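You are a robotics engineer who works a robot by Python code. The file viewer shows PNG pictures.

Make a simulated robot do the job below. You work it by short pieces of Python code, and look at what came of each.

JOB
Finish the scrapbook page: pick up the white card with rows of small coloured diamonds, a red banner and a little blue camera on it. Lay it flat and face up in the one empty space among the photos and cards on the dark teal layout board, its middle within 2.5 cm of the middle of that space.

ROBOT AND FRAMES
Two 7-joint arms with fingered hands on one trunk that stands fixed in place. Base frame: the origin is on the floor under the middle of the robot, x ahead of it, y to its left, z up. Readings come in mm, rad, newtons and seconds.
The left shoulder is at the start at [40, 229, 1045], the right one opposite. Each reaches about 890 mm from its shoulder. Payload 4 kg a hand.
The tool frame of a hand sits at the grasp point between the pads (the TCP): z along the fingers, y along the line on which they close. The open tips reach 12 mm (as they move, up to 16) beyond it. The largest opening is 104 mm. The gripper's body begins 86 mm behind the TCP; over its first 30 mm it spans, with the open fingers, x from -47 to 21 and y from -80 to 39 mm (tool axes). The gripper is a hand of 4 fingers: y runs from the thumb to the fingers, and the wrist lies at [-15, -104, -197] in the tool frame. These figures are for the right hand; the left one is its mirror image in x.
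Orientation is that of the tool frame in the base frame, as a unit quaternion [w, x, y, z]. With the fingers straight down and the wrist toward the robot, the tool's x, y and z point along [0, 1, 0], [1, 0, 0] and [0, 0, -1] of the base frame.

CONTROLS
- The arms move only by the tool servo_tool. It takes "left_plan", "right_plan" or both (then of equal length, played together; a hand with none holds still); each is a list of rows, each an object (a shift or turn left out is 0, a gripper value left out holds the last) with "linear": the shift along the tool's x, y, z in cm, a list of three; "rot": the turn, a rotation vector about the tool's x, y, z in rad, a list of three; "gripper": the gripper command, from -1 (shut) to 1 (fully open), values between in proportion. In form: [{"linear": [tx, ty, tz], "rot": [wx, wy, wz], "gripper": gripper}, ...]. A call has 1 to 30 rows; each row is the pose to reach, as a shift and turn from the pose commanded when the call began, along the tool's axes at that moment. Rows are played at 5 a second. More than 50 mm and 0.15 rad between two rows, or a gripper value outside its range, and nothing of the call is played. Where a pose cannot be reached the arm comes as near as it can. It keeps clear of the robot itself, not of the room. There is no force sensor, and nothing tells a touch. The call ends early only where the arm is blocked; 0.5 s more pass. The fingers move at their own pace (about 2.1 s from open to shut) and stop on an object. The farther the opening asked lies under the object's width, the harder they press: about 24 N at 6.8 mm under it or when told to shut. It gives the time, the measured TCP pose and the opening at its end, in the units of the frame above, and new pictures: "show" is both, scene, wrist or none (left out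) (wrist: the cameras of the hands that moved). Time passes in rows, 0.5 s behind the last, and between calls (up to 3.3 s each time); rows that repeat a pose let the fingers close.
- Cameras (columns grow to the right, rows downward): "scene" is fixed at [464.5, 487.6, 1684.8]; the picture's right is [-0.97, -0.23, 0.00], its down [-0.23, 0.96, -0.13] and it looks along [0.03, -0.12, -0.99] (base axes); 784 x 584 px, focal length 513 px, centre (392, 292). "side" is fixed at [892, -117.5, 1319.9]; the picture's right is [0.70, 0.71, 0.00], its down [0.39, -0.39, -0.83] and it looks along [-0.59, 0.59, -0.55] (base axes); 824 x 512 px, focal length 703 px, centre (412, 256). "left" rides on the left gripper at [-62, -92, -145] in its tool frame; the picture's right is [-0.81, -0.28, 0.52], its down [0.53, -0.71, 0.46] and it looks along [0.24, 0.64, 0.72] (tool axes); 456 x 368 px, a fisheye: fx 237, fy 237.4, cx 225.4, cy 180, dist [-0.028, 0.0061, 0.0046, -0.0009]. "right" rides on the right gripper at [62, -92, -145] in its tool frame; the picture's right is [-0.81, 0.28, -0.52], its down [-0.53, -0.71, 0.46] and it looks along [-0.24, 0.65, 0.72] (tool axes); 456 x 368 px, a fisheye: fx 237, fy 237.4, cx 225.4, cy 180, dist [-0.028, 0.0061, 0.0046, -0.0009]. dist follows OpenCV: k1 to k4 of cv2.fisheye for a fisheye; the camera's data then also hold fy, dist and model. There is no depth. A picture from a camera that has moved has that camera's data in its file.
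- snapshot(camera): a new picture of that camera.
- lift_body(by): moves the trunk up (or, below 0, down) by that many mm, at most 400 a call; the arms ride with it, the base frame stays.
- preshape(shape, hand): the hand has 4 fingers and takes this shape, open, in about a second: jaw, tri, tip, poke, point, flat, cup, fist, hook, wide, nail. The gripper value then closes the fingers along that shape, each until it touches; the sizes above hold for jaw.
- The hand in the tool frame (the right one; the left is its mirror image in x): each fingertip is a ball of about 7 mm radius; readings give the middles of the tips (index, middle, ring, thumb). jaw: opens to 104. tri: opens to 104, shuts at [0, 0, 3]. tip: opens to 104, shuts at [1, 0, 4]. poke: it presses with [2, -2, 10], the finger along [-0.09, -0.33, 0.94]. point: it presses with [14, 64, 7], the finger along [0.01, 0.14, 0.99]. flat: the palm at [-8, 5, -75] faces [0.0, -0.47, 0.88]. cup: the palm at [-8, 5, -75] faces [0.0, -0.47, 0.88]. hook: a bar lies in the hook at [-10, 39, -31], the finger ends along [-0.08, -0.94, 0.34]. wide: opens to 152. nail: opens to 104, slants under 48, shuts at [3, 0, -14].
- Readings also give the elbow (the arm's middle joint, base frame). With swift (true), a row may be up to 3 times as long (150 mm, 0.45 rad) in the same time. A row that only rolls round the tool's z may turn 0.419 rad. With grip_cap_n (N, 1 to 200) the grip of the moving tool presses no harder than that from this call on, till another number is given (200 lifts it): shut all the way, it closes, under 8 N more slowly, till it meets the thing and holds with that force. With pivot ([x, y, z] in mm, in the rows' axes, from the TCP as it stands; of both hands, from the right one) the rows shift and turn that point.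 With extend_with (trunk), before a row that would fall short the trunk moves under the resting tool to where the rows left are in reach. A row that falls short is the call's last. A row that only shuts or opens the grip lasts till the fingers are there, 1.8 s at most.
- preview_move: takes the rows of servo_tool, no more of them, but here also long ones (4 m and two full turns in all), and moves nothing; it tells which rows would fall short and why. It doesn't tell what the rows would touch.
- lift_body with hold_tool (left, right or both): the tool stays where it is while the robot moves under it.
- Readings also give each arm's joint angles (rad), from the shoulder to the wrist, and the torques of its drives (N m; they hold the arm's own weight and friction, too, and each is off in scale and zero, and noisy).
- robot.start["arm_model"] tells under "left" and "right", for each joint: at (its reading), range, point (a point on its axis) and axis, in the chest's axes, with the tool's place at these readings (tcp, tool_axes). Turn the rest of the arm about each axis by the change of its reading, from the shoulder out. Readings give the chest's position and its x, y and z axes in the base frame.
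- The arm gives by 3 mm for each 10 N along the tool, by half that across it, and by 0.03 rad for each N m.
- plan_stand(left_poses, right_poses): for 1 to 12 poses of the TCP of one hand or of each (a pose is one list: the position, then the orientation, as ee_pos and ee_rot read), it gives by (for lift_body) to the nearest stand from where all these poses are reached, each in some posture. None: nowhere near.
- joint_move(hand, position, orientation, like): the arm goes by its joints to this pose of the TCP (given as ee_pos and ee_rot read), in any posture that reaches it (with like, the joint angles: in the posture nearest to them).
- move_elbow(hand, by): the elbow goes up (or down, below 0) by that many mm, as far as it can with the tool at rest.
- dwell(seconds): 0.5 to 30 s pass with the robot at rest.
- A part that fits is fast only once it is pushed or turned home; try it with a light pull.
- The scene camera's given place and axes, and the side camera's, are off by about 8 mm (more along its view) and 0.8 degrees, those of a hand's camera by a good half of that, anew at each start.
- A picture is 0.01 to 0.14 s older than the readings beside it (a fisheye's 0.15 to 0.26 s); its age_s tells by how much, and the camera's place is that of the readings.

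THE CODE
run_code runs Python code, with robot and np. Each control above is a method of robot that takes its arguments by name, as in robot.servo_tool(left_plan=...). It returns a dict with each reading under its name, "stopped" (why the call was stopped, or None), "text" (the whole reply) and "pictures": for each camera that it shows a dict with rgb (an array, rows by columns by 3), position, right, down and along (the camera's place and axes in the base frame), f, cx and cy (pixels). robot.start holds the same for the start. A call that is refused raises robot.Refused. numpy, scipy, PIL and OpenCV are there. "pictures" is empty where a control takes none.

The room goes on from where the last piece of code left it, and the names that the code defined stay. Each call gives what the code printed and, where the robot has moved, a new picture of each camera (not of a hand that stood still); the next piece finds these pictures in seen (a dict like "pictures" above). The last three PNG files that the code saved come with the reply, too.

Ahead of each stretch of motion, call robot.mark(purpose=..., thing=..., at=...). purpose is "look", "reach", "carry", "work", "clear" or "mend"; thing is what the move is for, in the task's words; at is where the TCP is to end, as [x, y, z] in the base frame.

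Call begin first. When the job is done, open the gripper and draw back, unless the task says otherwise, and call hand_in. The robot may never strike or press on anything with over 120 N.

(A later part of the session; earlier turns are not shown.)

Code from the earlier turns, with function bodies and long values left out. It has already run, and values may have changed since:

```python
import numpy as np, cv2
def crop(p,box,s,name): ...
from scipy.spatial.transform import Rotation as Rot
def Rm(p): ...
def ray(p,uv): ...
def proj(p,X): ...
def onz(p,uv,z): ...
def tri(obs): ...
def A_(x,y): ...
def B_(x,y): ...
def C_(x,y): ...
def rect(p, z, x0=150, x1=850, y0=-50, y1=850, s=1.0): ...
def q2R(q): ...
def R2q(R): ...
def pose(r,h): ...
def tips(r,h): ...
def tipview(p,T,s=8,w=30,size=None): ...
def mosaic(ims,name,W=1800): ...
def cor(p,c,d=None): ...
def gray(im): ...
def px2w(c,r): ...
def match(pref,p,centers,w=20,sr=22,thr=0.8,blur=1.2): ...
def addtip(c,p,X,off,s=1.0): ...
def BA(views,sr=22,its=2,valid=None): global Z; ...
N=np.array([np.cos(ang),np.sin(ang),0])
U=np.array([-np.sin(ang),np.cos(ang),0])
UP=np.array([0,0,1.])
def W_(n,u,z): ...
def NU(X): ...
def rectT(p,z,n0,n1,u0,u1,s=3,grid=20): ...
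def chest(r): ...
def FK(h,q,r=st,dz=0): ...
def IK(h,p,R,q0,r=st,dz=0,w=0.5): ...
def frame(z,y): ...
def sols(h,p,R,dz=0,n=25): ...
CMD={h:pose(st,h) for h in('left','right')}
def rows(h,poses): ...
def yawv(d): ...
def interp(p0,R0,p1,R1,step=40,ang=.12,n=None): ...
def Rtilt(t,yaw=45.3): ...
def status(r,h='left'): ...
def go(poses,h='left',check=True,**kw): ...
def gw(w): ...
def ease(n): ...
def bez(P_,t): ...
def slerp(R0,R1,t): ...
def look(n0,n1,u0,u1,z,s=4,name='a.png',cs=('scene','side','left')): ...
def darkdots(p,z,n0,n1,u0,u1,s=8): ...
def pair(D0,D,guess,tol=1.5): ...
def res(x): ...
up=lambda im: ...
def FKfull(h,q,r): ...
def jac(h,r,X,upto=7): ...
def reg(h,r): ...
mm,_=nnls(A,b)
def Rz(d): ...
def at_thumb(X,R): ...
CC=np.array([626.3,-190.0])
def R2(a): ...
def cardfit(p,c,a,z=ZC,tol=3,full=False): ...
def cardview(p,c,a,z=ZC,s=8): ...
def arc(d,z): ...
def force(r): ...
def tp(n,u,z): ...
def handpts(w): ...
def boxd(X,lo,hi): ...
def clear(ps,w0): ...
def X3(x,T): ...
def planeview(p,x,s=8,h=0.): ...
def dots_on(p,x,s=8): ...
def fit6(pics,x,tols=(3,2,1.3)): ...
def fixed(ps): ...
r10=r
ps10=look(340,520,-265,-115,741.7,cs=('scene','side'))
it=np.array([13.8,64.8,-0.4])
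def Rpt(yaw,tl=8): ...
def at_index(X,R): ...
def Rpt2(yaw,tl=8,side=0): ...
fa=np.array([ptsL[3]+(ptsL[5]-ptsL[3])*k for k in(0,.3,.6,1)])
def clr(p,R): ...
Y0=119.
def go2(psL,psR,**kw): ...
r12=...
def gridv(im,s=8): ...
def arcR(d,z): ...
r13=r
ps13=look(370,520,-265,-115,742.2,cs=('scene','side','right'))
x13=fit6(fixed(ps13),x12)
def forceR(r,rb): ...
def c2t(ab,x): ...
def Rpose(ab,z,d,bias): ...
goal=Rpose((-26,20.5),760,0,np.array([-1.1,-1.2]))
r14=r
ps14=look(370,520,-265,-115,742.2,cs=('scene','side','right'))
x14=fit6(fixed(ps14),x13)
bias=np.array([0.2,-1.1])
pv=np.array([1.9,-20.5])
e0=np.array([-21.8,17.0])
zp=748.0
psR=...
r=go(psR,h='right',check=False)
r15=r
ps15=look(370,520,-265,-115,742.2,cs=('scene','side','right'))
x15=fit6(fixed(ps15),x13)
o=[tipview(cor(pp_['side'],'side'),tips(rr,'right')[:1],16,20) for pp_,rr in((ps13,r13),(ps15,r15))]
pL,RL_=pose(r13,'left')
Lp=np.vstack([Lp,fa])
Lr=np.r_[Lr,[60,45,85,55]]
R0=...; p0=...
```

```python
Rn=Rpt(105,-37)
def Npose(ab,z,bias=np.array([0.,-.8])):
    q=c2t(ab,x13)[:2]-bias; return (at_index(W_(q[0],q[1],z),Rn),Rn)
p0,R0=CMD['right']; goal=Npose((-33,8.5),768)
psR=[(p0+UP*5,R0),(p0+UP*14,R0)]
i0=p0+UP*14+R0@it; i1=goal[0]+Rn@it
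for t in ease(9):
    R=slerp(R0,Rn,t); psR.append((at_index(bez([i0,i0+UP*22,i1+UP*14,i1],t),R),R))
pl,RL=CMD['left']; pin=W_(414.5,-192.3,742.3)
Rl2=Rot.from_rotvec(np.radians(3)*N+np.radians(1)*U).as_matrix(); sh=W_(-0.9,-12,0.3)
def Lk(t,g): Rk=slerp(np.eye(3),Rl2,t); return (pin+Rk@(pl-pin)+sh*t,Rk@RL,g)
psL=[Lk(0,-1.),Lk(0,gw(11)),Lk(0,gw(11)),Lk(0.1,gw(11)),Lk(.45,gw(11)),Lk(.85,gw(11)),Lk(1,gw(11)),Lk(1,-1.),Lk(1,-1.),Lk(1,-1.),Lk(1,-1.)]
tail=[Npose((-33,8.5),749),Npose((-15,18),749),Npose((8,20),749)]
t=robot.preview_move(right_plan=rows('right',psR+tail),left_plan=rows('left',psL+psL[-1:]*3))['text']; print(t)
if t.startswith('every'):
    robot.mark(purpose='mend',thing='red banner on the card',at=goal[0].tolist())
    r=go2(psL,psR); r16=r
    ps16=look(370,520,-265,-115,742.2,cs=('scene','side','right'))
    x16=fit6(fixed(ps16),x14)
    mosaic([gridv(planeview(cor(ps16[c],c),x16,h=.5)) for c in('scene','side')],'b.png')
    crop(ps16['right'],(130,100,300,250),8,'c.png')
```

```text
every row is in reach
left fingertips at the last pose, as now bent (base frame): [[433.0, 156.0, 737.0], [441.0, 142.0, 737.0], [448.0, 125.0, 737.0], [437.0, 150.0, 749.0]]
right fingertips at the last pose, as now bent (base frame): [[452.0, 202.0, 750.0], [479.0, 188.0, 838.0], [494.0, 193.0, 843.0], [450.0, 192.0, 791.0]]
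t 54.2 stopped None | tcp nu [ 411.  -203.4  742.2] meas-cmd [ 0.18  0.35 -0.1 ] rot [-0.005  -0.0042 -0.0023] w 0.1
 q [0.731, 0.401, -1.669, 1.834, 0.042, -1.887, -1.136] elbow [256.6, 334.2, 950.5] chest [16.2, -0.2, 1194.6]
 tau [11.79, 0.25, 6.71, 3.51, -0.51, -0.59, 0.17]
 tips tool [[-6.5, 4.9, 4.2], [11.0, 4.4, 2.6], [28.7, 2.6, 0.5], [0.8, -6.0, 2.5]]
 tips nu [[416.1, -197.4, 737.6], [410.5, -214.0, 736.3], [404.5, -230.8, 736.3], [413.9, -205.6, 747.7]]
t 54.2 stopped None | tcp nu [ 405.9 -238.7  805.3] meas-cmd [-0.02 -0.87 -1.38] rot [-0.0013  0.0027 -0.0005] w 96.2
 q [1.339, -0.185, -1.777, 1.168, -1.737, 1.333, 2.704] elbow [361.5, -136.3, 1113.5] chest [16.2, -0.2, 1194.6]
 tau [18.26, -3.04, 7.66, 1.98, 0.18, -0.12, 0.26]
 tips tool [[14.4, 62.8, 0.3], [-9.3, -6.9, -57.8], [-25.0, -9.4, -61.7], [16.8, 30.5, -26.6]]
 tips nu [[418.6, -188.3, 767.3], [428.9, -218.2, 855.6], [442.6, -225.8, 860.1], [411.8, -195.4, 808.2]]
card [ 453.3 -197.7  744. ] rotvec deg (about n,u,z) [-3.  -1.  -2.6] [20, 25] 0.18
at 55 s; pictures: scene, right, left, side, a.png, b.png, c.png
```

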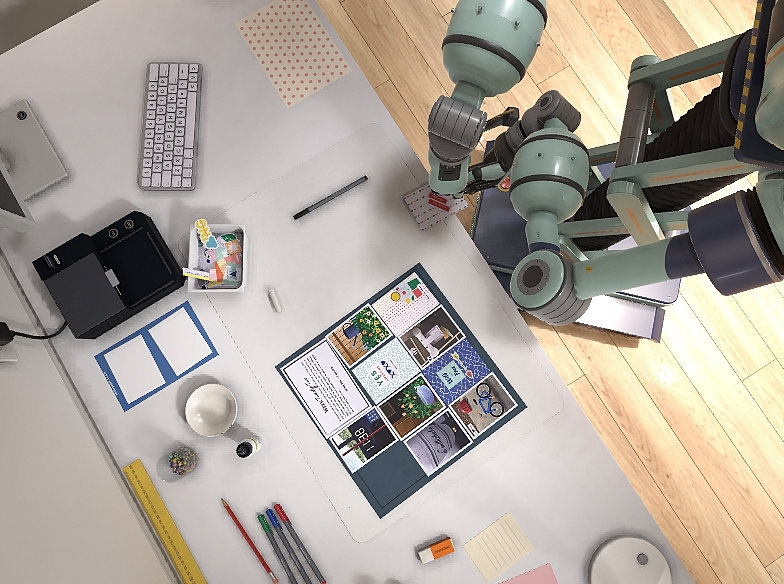

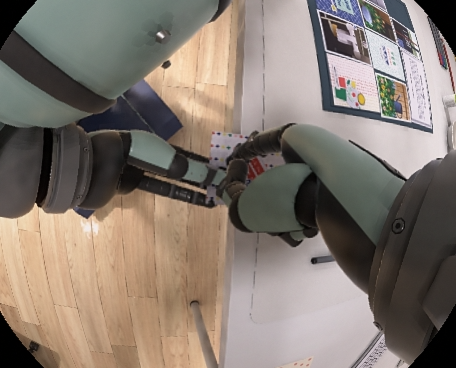

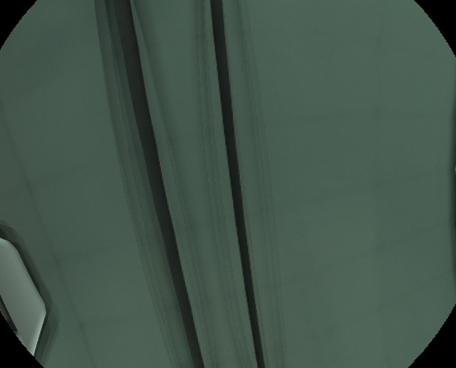

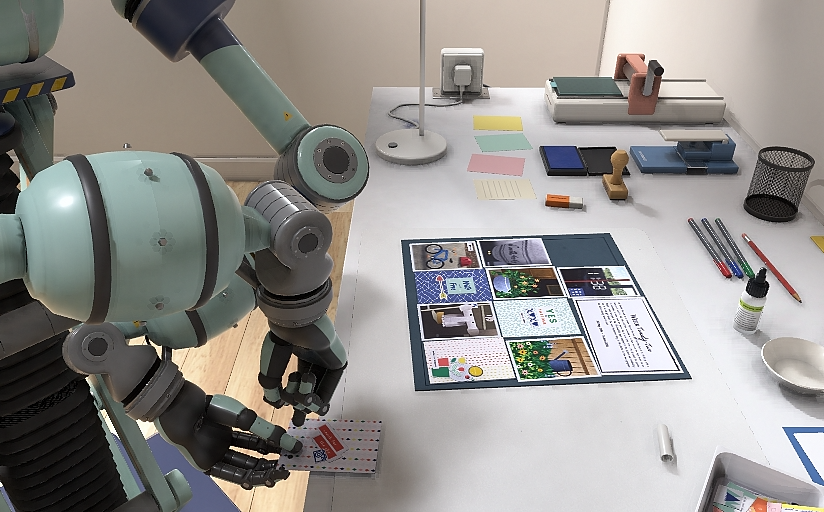

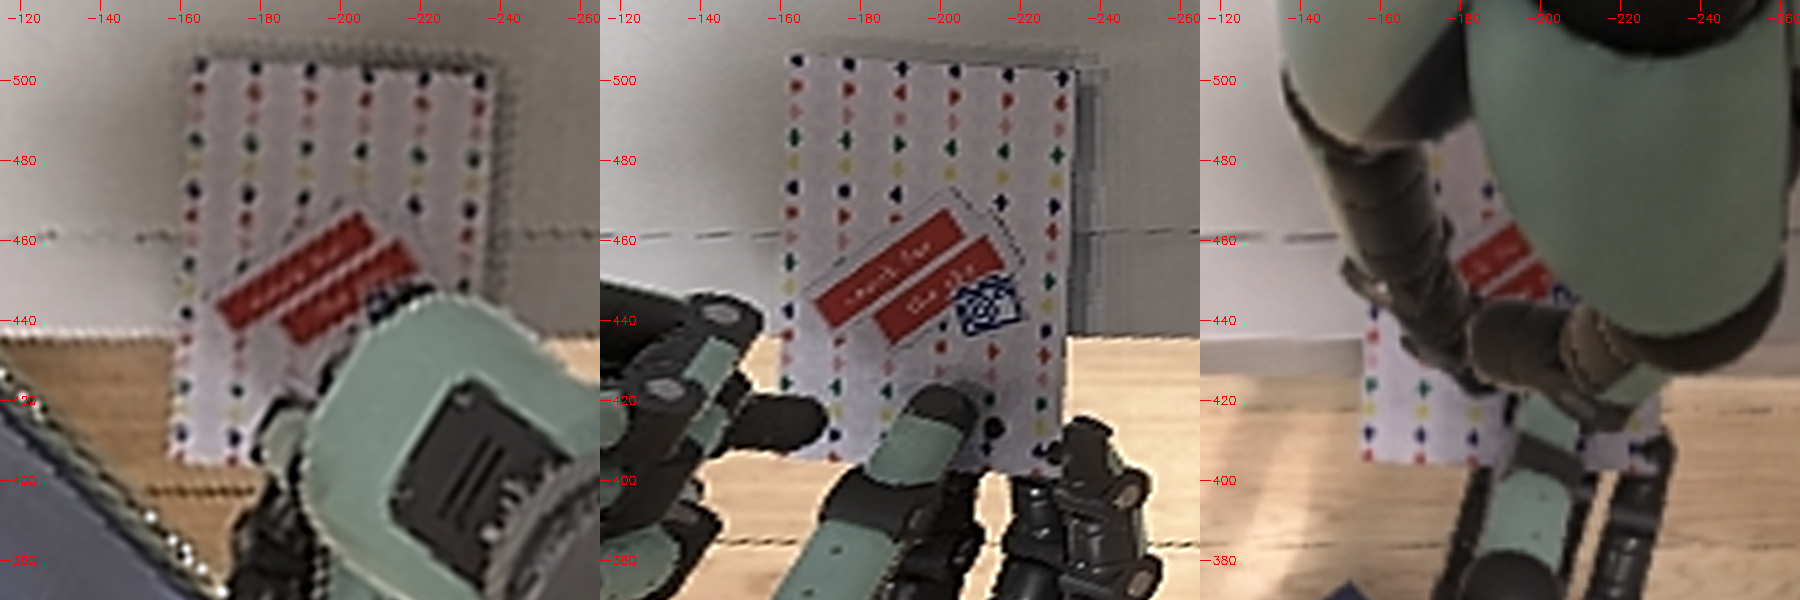

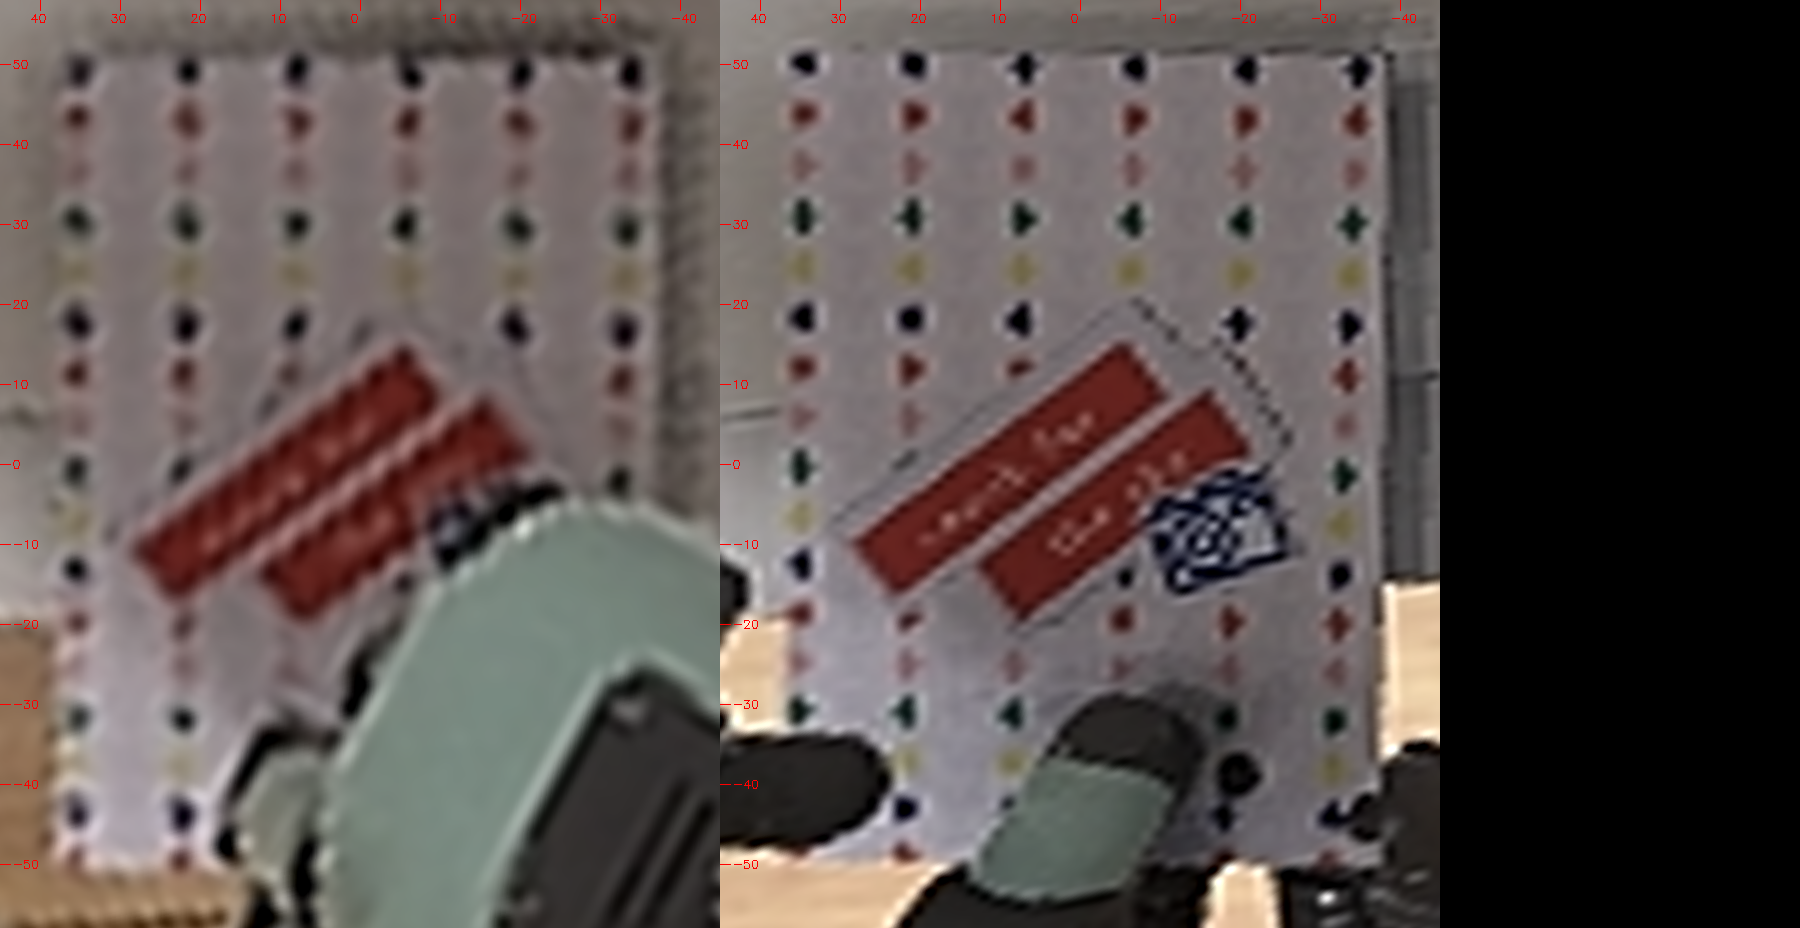

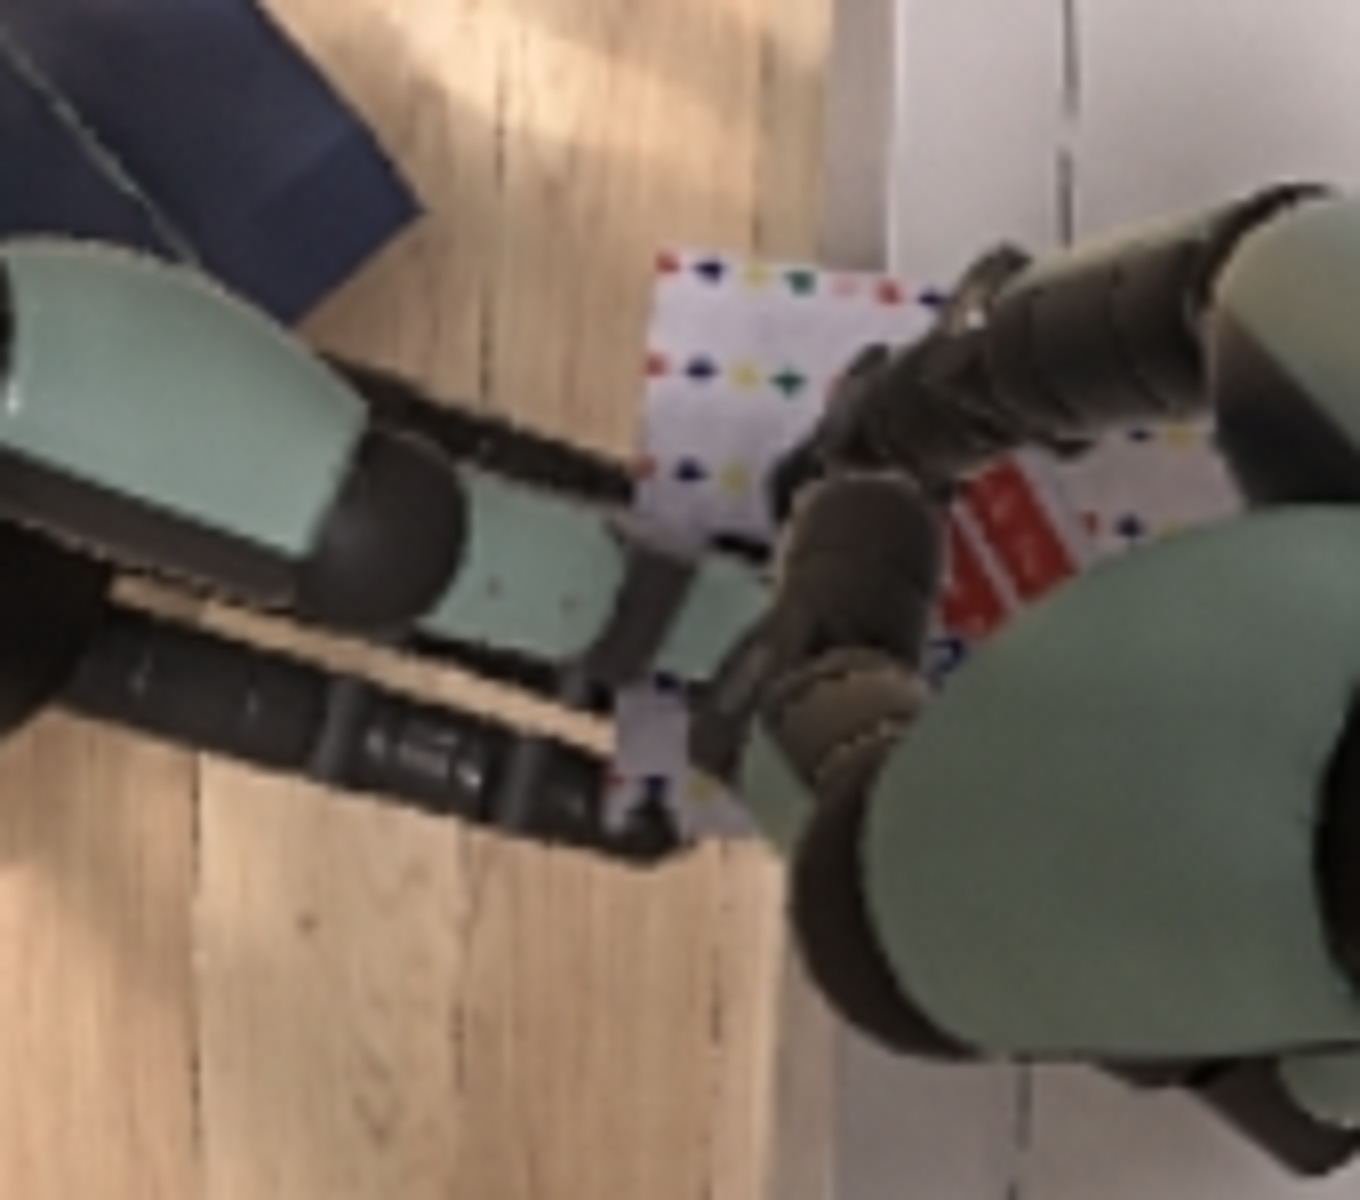

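```python
bias=np.array([-.8,-1.3]); off=np.array([3.5,1.5])
def Npose(ab,z):
    q=c2t(ab,x16)[:2]-bias; return (at_index(W_(q[0],q[1],z),Rn),Rn)
def push(th_,z): return Npose(pv+43.8*np.array([np.cos(np.radians(th_)),np.sin(np.radians(th_))])-off,z)
psR=[push(135.8,760),push(135.8,754),push(135.8,751),push(135.8,749.2),push(135.5,749.2)]+[push(135.5-41.5*t,749.2) for t in np.arange(1,11)/10]
robot.mark(purpose='mend',thing='red banner on the card',at=psR[-1][0].tolist())
r=go(psR,h='right',check=False); r17=r; print(forceR(r17,r16)); status(r,'left')
ps17=look(370,520,-265,-115,742.2,cs=('scene','side','right'))
x17=fit6(fixed(ps17),x16)
mosaic([gridv(planeview(cor(ps17[c],c),x17,h=.5)) for c in('scene','side')],'b.png')
crop(ps17['side'],(260,380,400,490),10,'c.png')
```

```text
t 59.2 stopped None | tcp nu [ 435.9 -225.2  787.5] meas-cmd [-0.29  1.15 -0.38] rot [ 0.0036 -0.0005  0.0007] w 96.2
 q [1.194, -0.297, -1.62, 0.93, -1.915, 1.405, 2.573] elbow [335.0, -100.3, 1073.1] chest [16.3, -0.2, 1194.0]
 tau [16.98, -4.69, 6.77, 2.8, 0.26, 0.09, 0.15]
 tips tool [[12.4, 61.1, -0.3], [-9.3, -6.9, -57.8], [-25.0, -9.4, -61.7], [16.8, 30.5, -26.6]]
 tips nu [[450.0, -176.6, 751.1], [458.5, -204.7, 837.9], [472.3, -212.4, 842.6], [441.7, -181.9, 790.5]]
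[0.9 0.2 0.8]
t 59.2 stopped None | tcp nu [ 411.  -203.5  742.2] meas-cmd [ 0.11  0.28 -0.1 ] rot [-0.0042 -0.0029 -0.0011] w 0.1
 q [0.733, 0.403, -1.669, 1.836, 0.042, -1.887, -1.138] elbow [256.6, 334.2, 950.5] chest [16.3, -0.2, 1194.0]
 tau [11.88, 0.94, 6.64, 3.19, -0.45, -0.51, 0.1]
 tips tool [[-6.2, 4.2, 4.4], [11.1, 3.9, 4.9], [27.9, 1.0, 0.6], [-0.3, -6.3, 1.8]]
 tips nu [[416.3, -197.9, 738.2], [412.7, -214.7, 736.4], [404.9, -230.4, 737.9], [413.4, -204.5, 748.2]]
card [ 453.1 -198.7  744.6] rotvec deg (about n,u,z) [-5.5  0.8 -3.3] [1, 4] 0.25
at 59 s; pictures: scene, right, side, a.png, b.png, c.png
```

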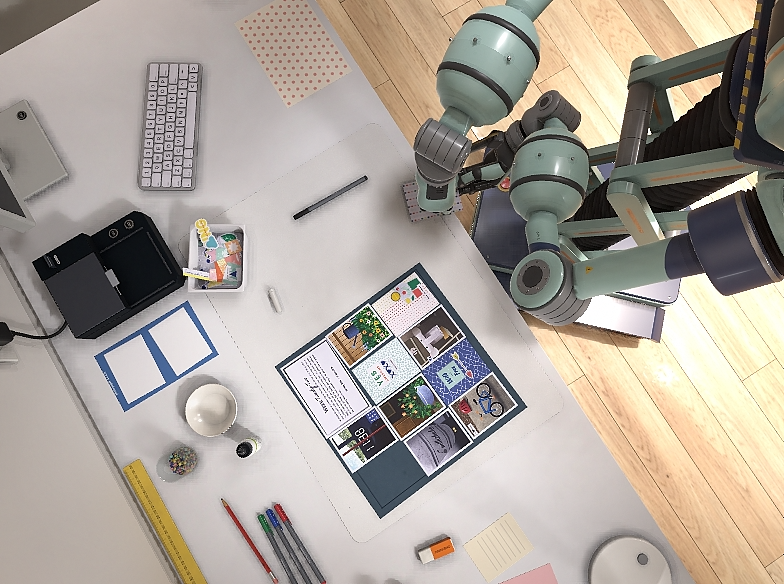

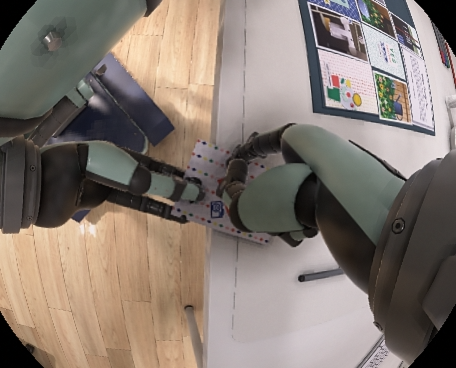

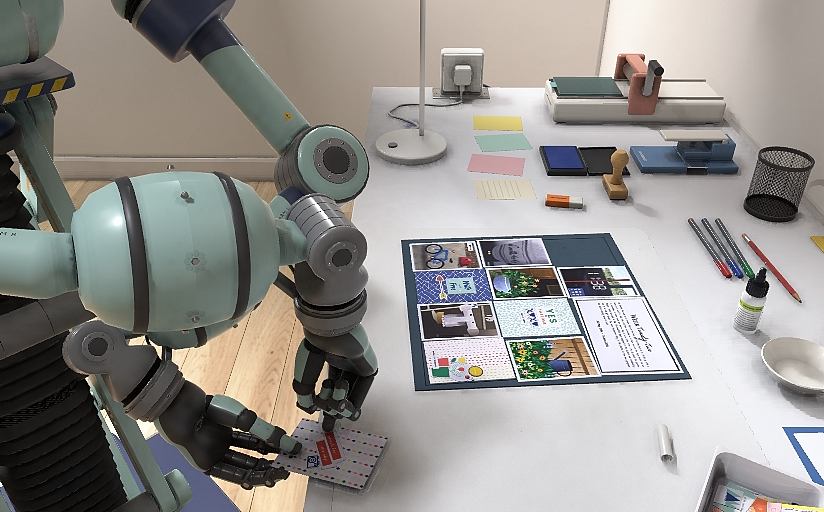

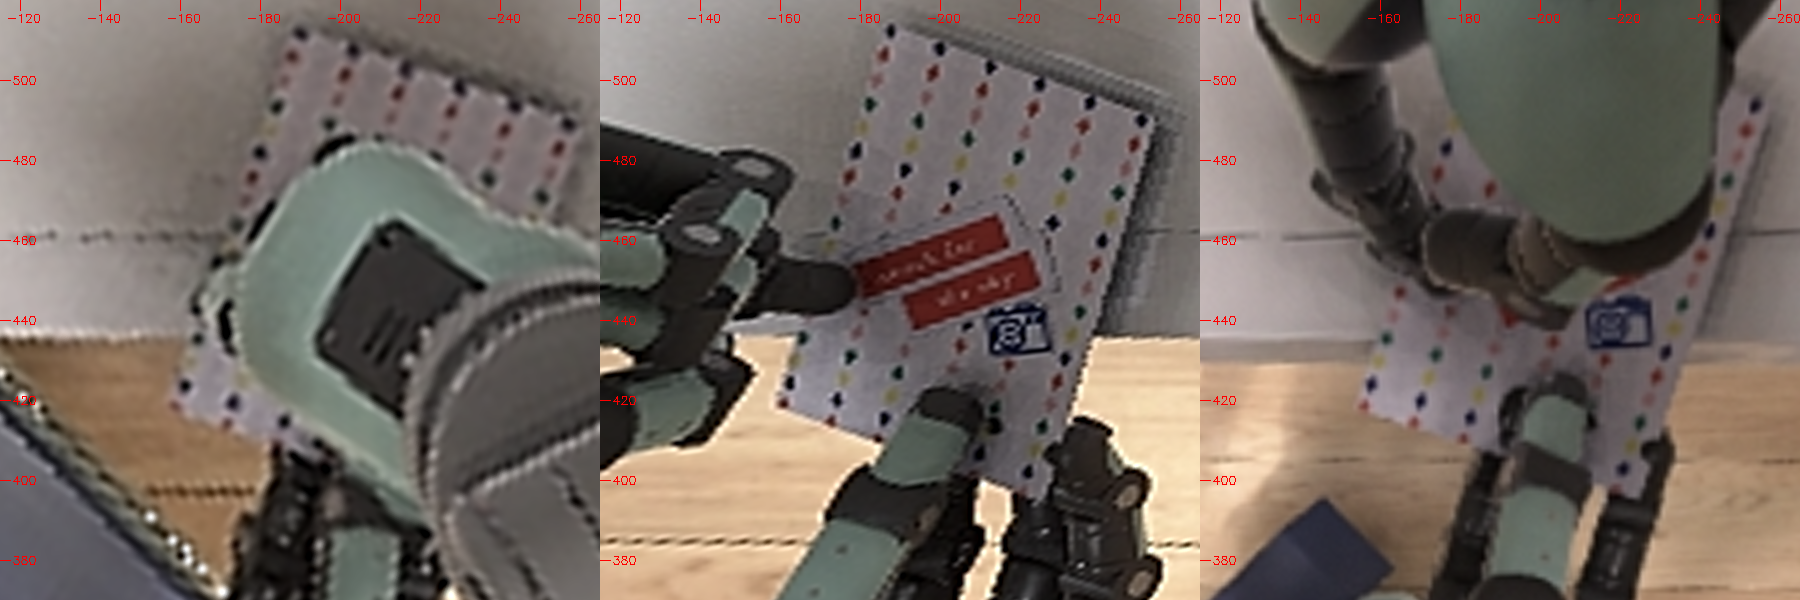

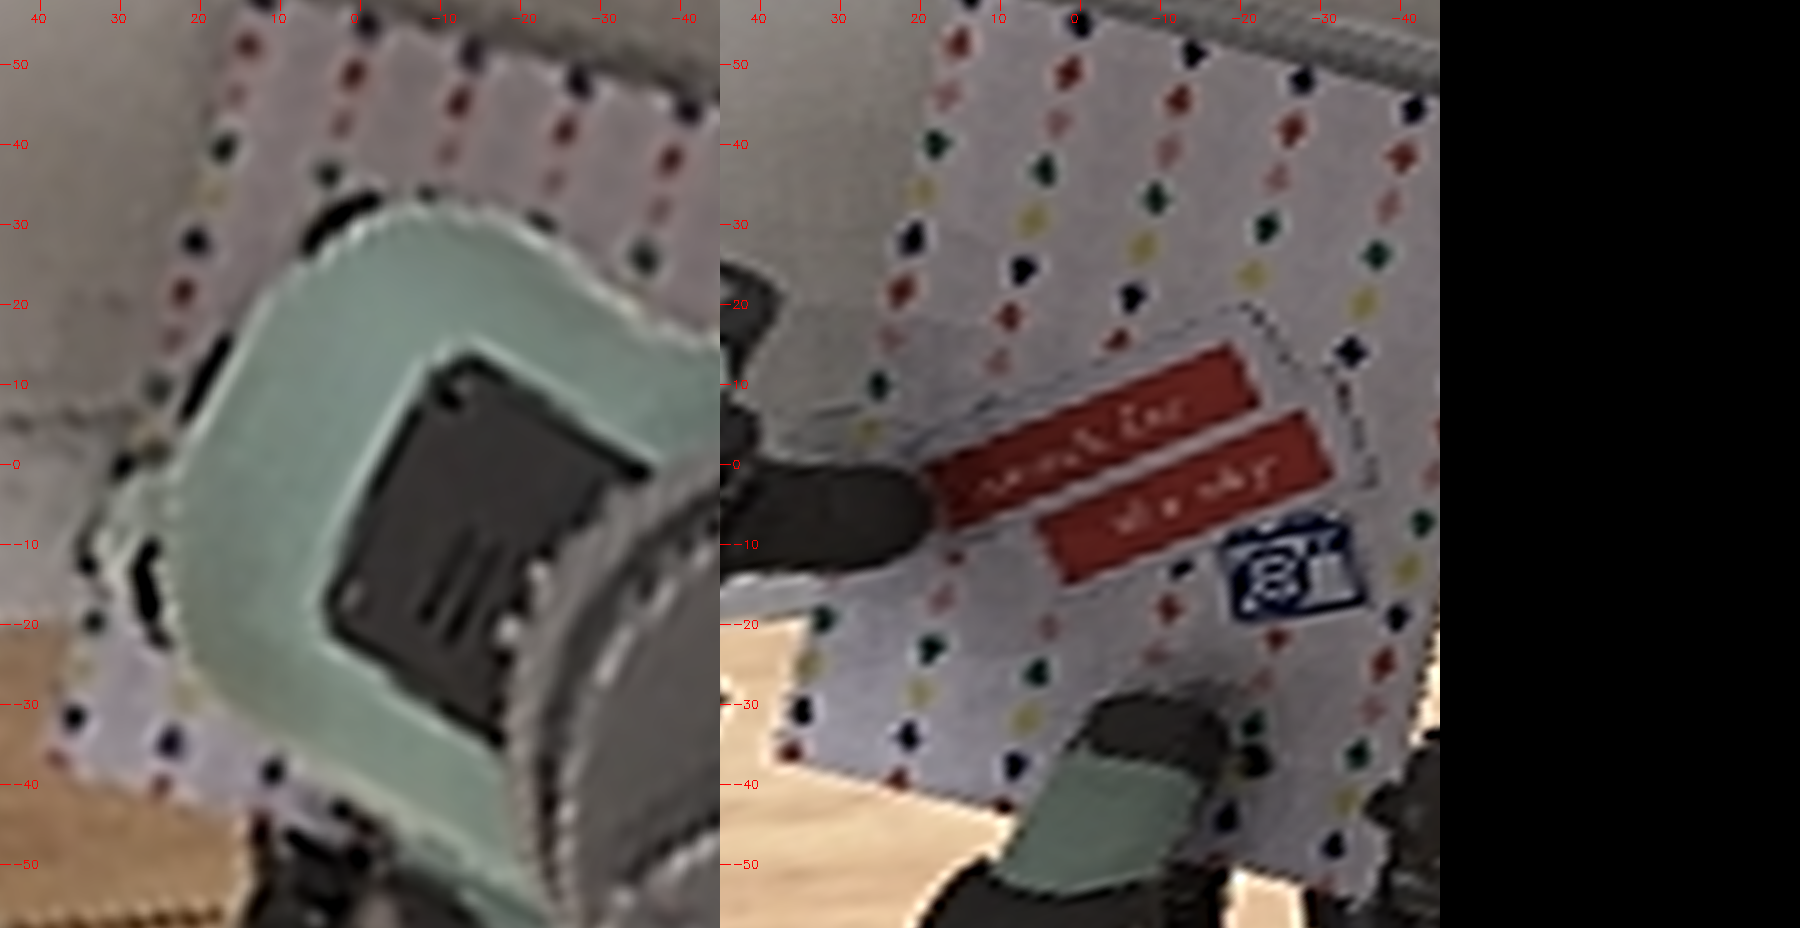

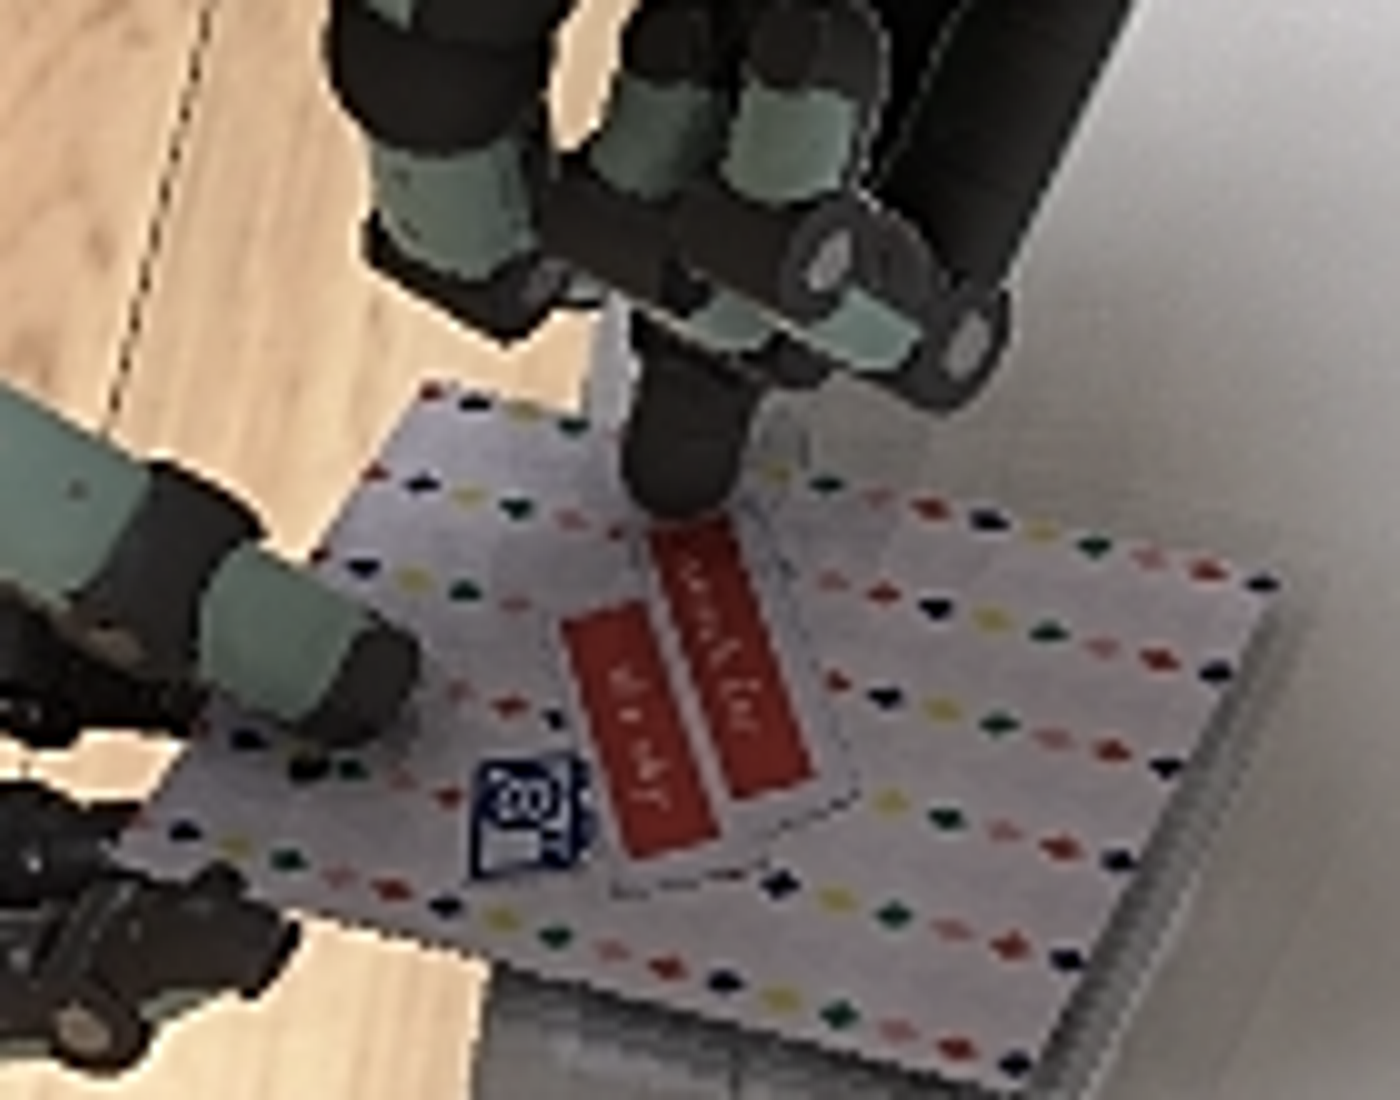

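```python
x17=fit6([cor(ps17[c],c) for c in('scene','side')],[453,-208.5,746,np.radians(-4),np.radians(-5),np.radians(-17.5)],tols=(4,3,2,1.3))
x17r=fit6([cor(ps17[c],c) for c in('scene','side','right')],x17)
def t2c(X,x): return (NU(X)-x[:3])@Rot.from_rotvec(x[3:]).as_matrix()
print('right index',t2c(tips(r17,'right')[0],x17).round(1)); print('left tips',t2c(tips(r17,'left'),x17).round(1))
mosaic([gridv(planeview(cor(ps16['side'],'side'),x16,h=.4)),gridv(planeview(cor(ps17['side'],'side'),x17,h=.4))],'b.png')
crop(ps17['right'],(150,120,290,260),8,'c.png')
```

```text
card [ 454.2 -207.9  744.5] rotvec deg (about n,u,z) [ -3.8  -1.8 -17.5] [16, 26] 0.14
card [ 454.2 -207.9  744.5] rotvec deg (about n,u,z) [ -3.8  -1.8 -17.5] [16, 26] 0.14
right index [-13.2  28.1   8.8]
left tips [[-39.4  -1.5  -4.9]
 [-37.9 -18.5  -7.7]
 [-40.6 -35.9  -7.2]
 [-39.8  -9.3   4.7]]
at 59 s; pictures: b.png, c.png
```

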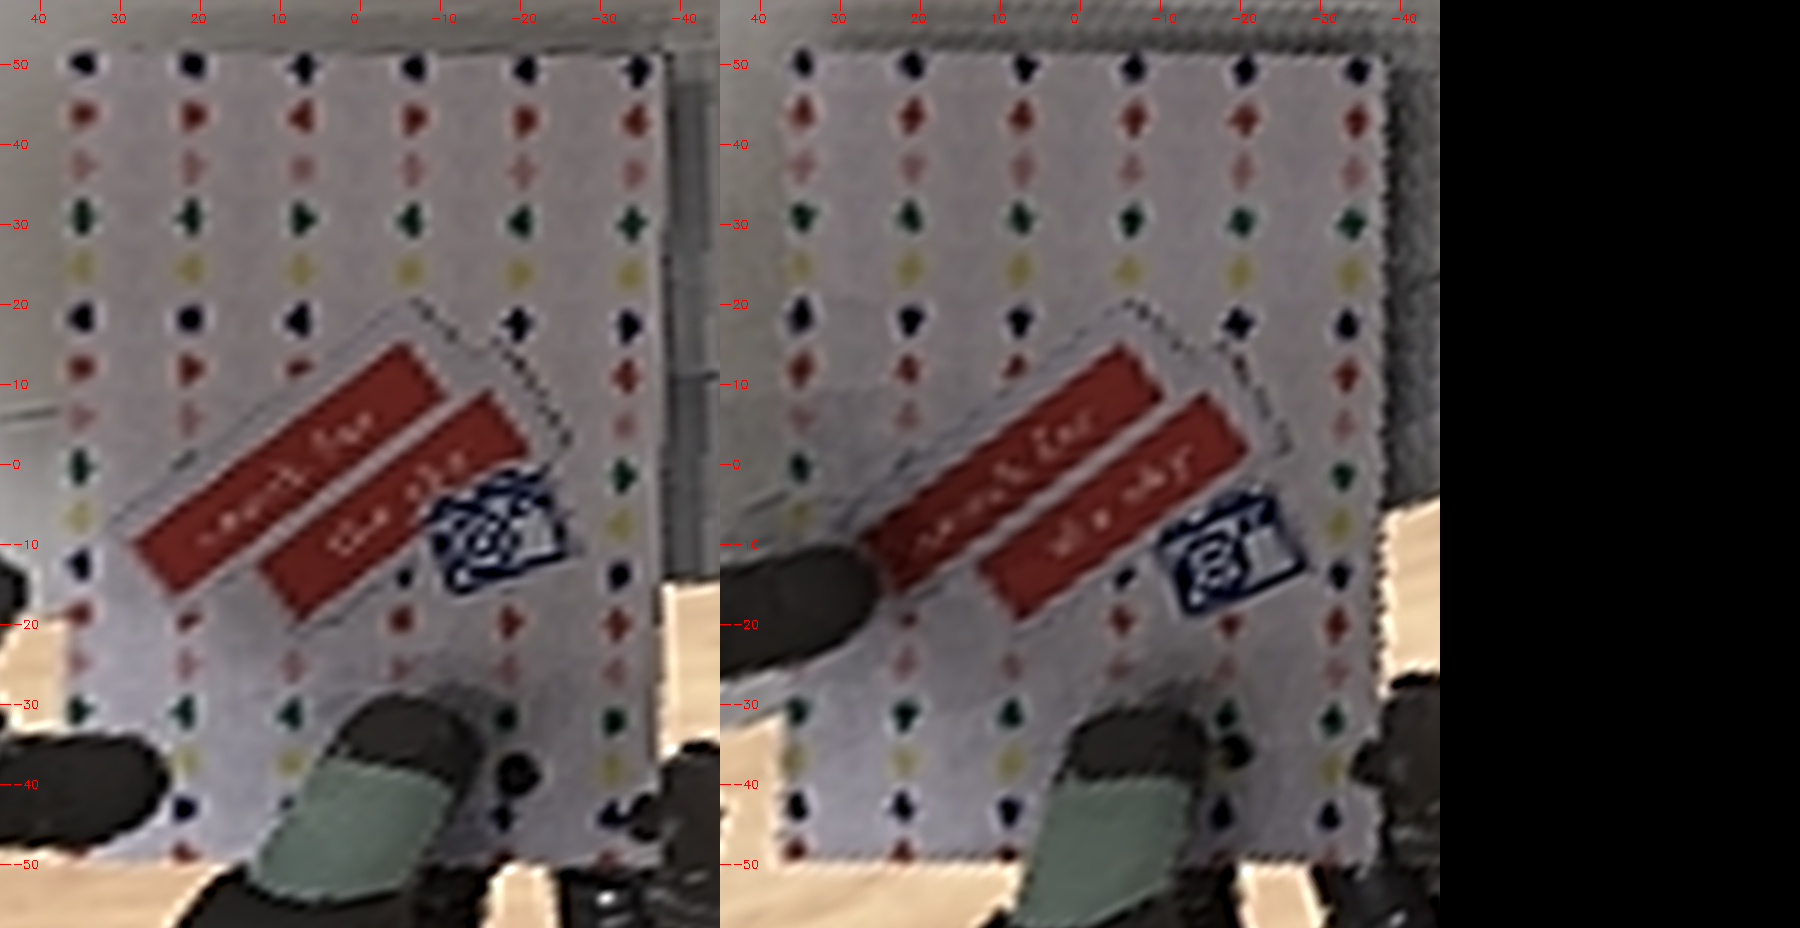

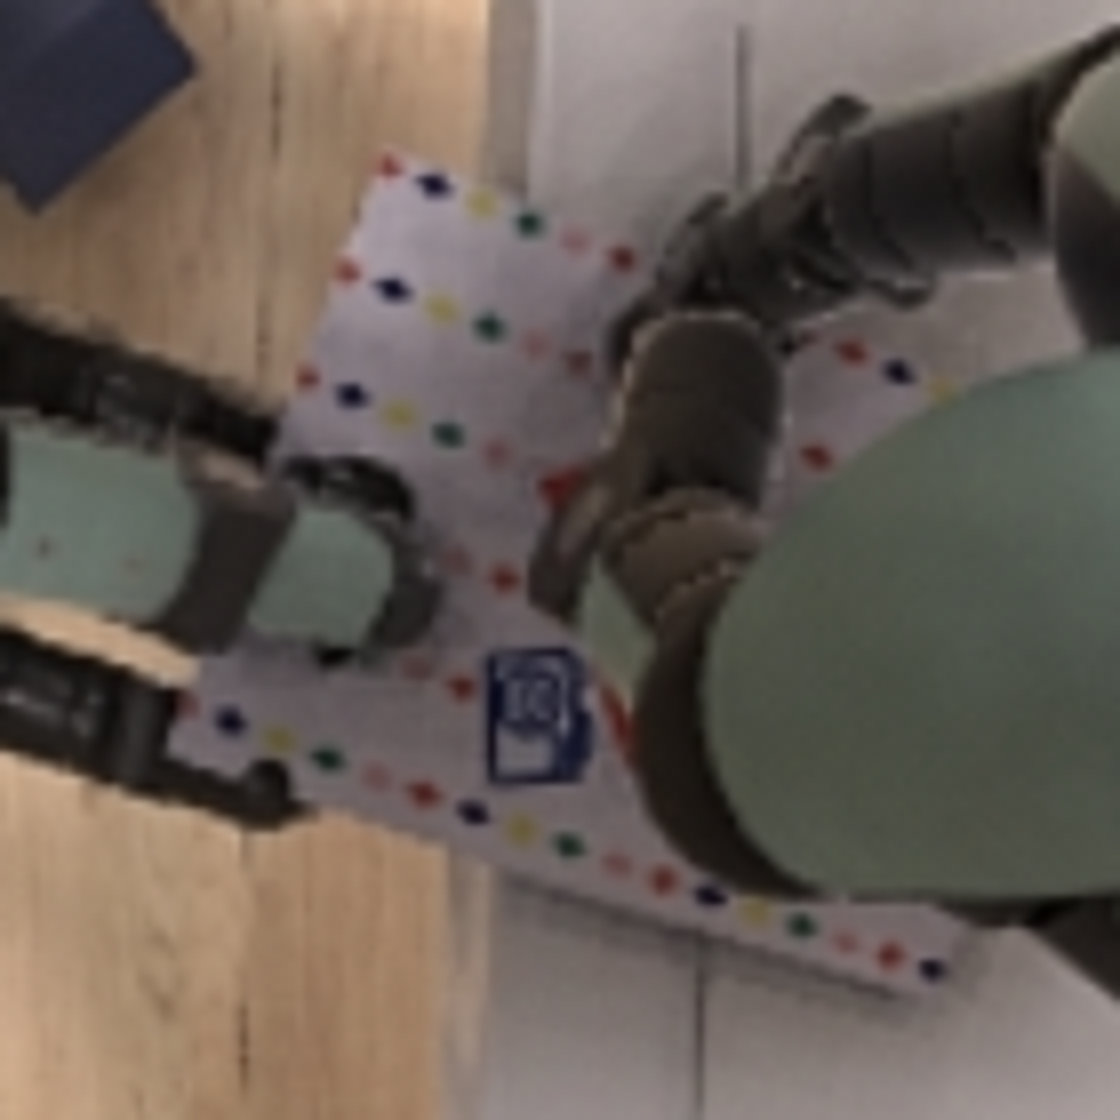

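```python
TH0=37.
def b2c(B,th_=TH0): return pv+R2(np.radians(th_))@(np.array(B,float)-pv)
def Spose(B,th_,z,x,bias=np.array([-.3,-.6])):
    yaw=148-(TH0-th_)*.7; R=Rpt(yaw,-37); q=c2t(b2c(B,th_),x)[:2]-bias
    return (at_index(W_(q[0],q[1],z),R),R)
pL,RL_=pose(r17,'left'); Lp,Lr=handpts(0); Lp=pL+Lp@RL_.T; Lp=np.vstack([Lp,fa]); Lr=np.r_[Lr,[60,45,85,55]]
p0,R0=CMD['right']; goal=Spose((-7,19),TH0,762,x17)
psR=[(p0+UP*6,R0),(p0+UP*14,R0)]
i0=p0+UP*14+R0@it; i1=goal[0]+goal[1]@it
for t in ease(7):
    R=slerp(R0,goal[1],t); psR.append((at_index(bez([i0,i0+UP*8,i1+UP*10,i1],t),R),R))
tail=[Spose((-7,19),TH0,748,x17),Spose((6,19),TH0,748,x17),Spose((6,19),18,748,x17),Spose((6,19),0,748,x17)]
q=np.array(r17['right_joint angles'])
for p,R in psR[1::2]+tail:
    q,e=IK('right',p-R@np.array([0,12.,0]),R,q,r=r17,w=3); print(NU(p+R@it).round(1),q.round(2),round(e,1),clr(p,R))
print(robot.preview_move(right_plan=rows('right',psR+tail))['text'])
```

```text
[ 450.5 -174.5  763.2] [ 1.22 -0.28 -1.59  0.93 -1.89  1.43  2.54] 0.0 (32, 0, 12, 36)
[ 447.3 -177.3  767.7] [ 1.23 -0.29 -1.6   0.91 -1.87  1.43  2.35] 0.0 (30, 0, 12, 40)
[ 436.7 -186.3  769.1] [ 1.25 -0.28 -1.61  0.93 -1.85  1.42  2.1 ] 0.0 (18, 0, 12, 42)
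[ 429.2 -192.7  764.7] [ 1.25 -0.27 -1.63  0.93 -1.84  1.41  1.87] 0.0 (8, 0, 12, 37)
[ 428.6 -193.2  748. ] [ 1.22 -0.29 -1.65  0.89 -1.85  1.38  1.78] 0.0 (1, 0, 0, 21)
[ 440.9 -188.9  748. ] [ 1.22 -0.35 -1.65  0.78 -1.84  1.37  1.73] 0.0 (12, 0, 0, 21)
[ 453.9 -188.   748. ] [ 1.2  -0.38 -1.6   0.7  -1.88  1.38  1.91] 0.5 (24, 0, 0, 21)
[ 466.  -191.1  748. ] [ 1.2  -0.38 -1.57  0.67 -1.9   1.38  2.09] 2.8 (35, 0, 0, 21)
right hand would fall short: row 13 (row 13: joint 2 at its end (1 is at the shoulder); short by 2.0 mm and 0.105 rad; the last pose is in reach with the trunk moved by -50.0 mm; with extend_with the robot looks for a place from which the rows are in reach)
right fingertips at the last pose, as now bent (base frame): [[466.0, 194.0, 750.0], [496.0, 190.0, 837.0], [508.0, 199.0, 842.0], [467.0, 186.0, 790.0]]
at 59 s; pictures: scene, side
```

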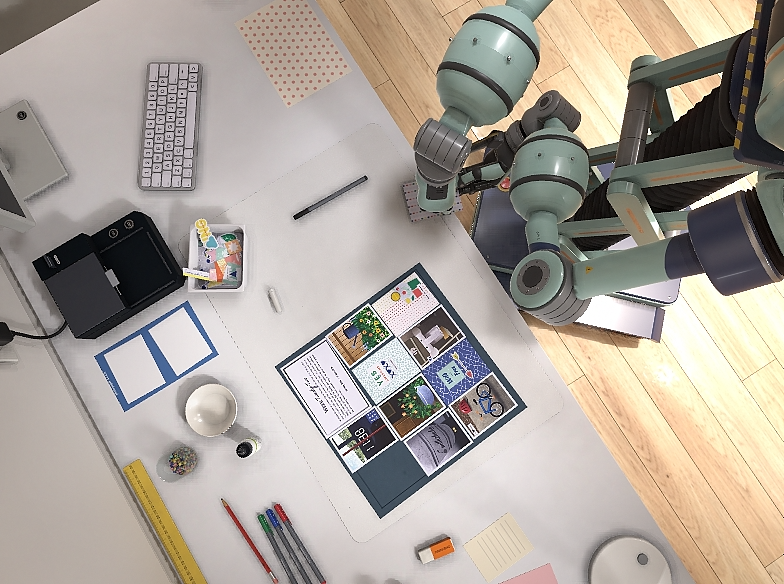

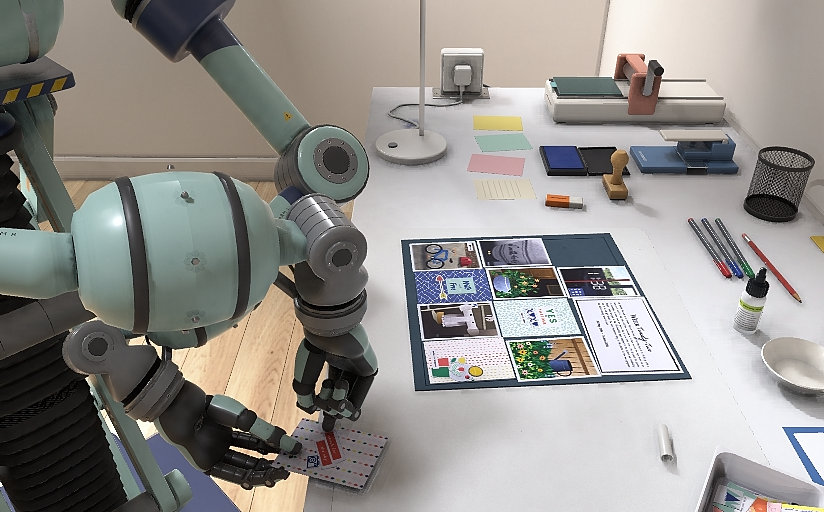

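```python
def Spose(B,th_,z,x,bias=np.array([-.3,-.6])):
    yaw=148-(TH0-th_)*.7; R=Rpt(yaw,-32); q=c2t(b2c(B,th_),x)[:2]-bias
    return (at_index(W_(q[0],q[1],z),R),R)
p0,R0=CMD['right']; goal=Spose((-6,19.5),TH0,762,x17)
psR=[(p0+UP*6,R0),(p0+UP*14,R0)]
i0=p0+UP*14+R0@it; i1=goal[0]+goal[1]@it
for t in ease(7):
    R=slerp(R0,goal[1],t); psR.append((at_index(bez([i0,i0+UP*8,i1+UP*10,i1],t),R),R))
psL=[(*CMD['left'],-1.0)]*len(psR)
robot.mark(purpose='mend',thing='red banner on the card',at=goal[0].tolist())
r=go2(psL,psR,grip_cap_n=200); r18=r
ps18=look(370,520,-275,-125,742.2,cs=('scene','side','right'))
x18=fit6(fixed(ps18),x17)
print('right index',t2c(tips(r18,'right')[0],x18).round(1)); print('left tips',t2c(tips(r18,'left'),x18).round(1))
mosaic([gridv(planeview(cor(ps18[c],c),x18,h=.4)) for c in('side','right')],'b.png')
crop(ps18['side'],(240,380,400,500),10,'c.png')
```

```text
t 61.4 stopped None | tcp nu [ 411.  -203.2  742.4] meas-cmd [0.11 0.56 0.1 ] rot [-0.0051 -0.0022  0.0021] w 0.1
 q [0.733, 0.401, -1.669, 1.836, 0.044, -1.89, -1.138] elbow [256.6, 334.2, 950.5] chest [16.2, 0.1, 1194.0]
 tau [11.57, 0.22, 6.47, 3.05, -0.38, -0.4, 0.13]
 tips tool [[-5.1, 2.7, 4.2], [10.5, 3.1, 2.9], [28.4, 0.3, 0.3], [-0.2, -4.2, 1.5]]
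 tips nu [[415.9, -198.8, 739.8], [411.0, -213.5, 737.8], [404.6, -230.6, 738.8], [412.9, -203.9, 746.4]]
t 61.4 stopped None | tcp nu [ 455.3 -242.5  796.2] meas-cmd [0.34 0.75 0.2 ] rot [0.0026 0.0078 0.0009] w 96.2
 q [1.22, -0.262, -1.607, 0.942, -1.799, 1.398, 1.778] elbow [345.2, -109.4, 1081.4] chest [16.2, 0.1, 1194.0]
 tau [17.76, -3.75, 6.94, 2.65, 0.36, 0.03, 0.14]
 tips tool [[14.0, 62.0, 0.8], [-9.3, -6.9, -57.8], [-25.0, -9.4, -61.7], [16.8, 30.5, -26.6]]
 tips nu [[430.0, -194.4, 763.1], [459.1, -216.6, 849.1], [474.5, -213.2, 853.7], [430.1, -207.2, 802.9]]
card [ 453.3 -207.7  745. ] rotvec deg (about n,u,z) [ -4.2  -2.4 -17.9] [18, 22] 0.12
right index [-25.3   4.3  19.7]
left tips [[-38.6  -2.7  -3.4]
 [-38.9 -18.   -6.5]
 [-39.7 -36.3  -6.6]
 [-39.5  -8.9   2.8]]
at 62 s; pictures: scene, right, side, a.png, b.png, c.png
```

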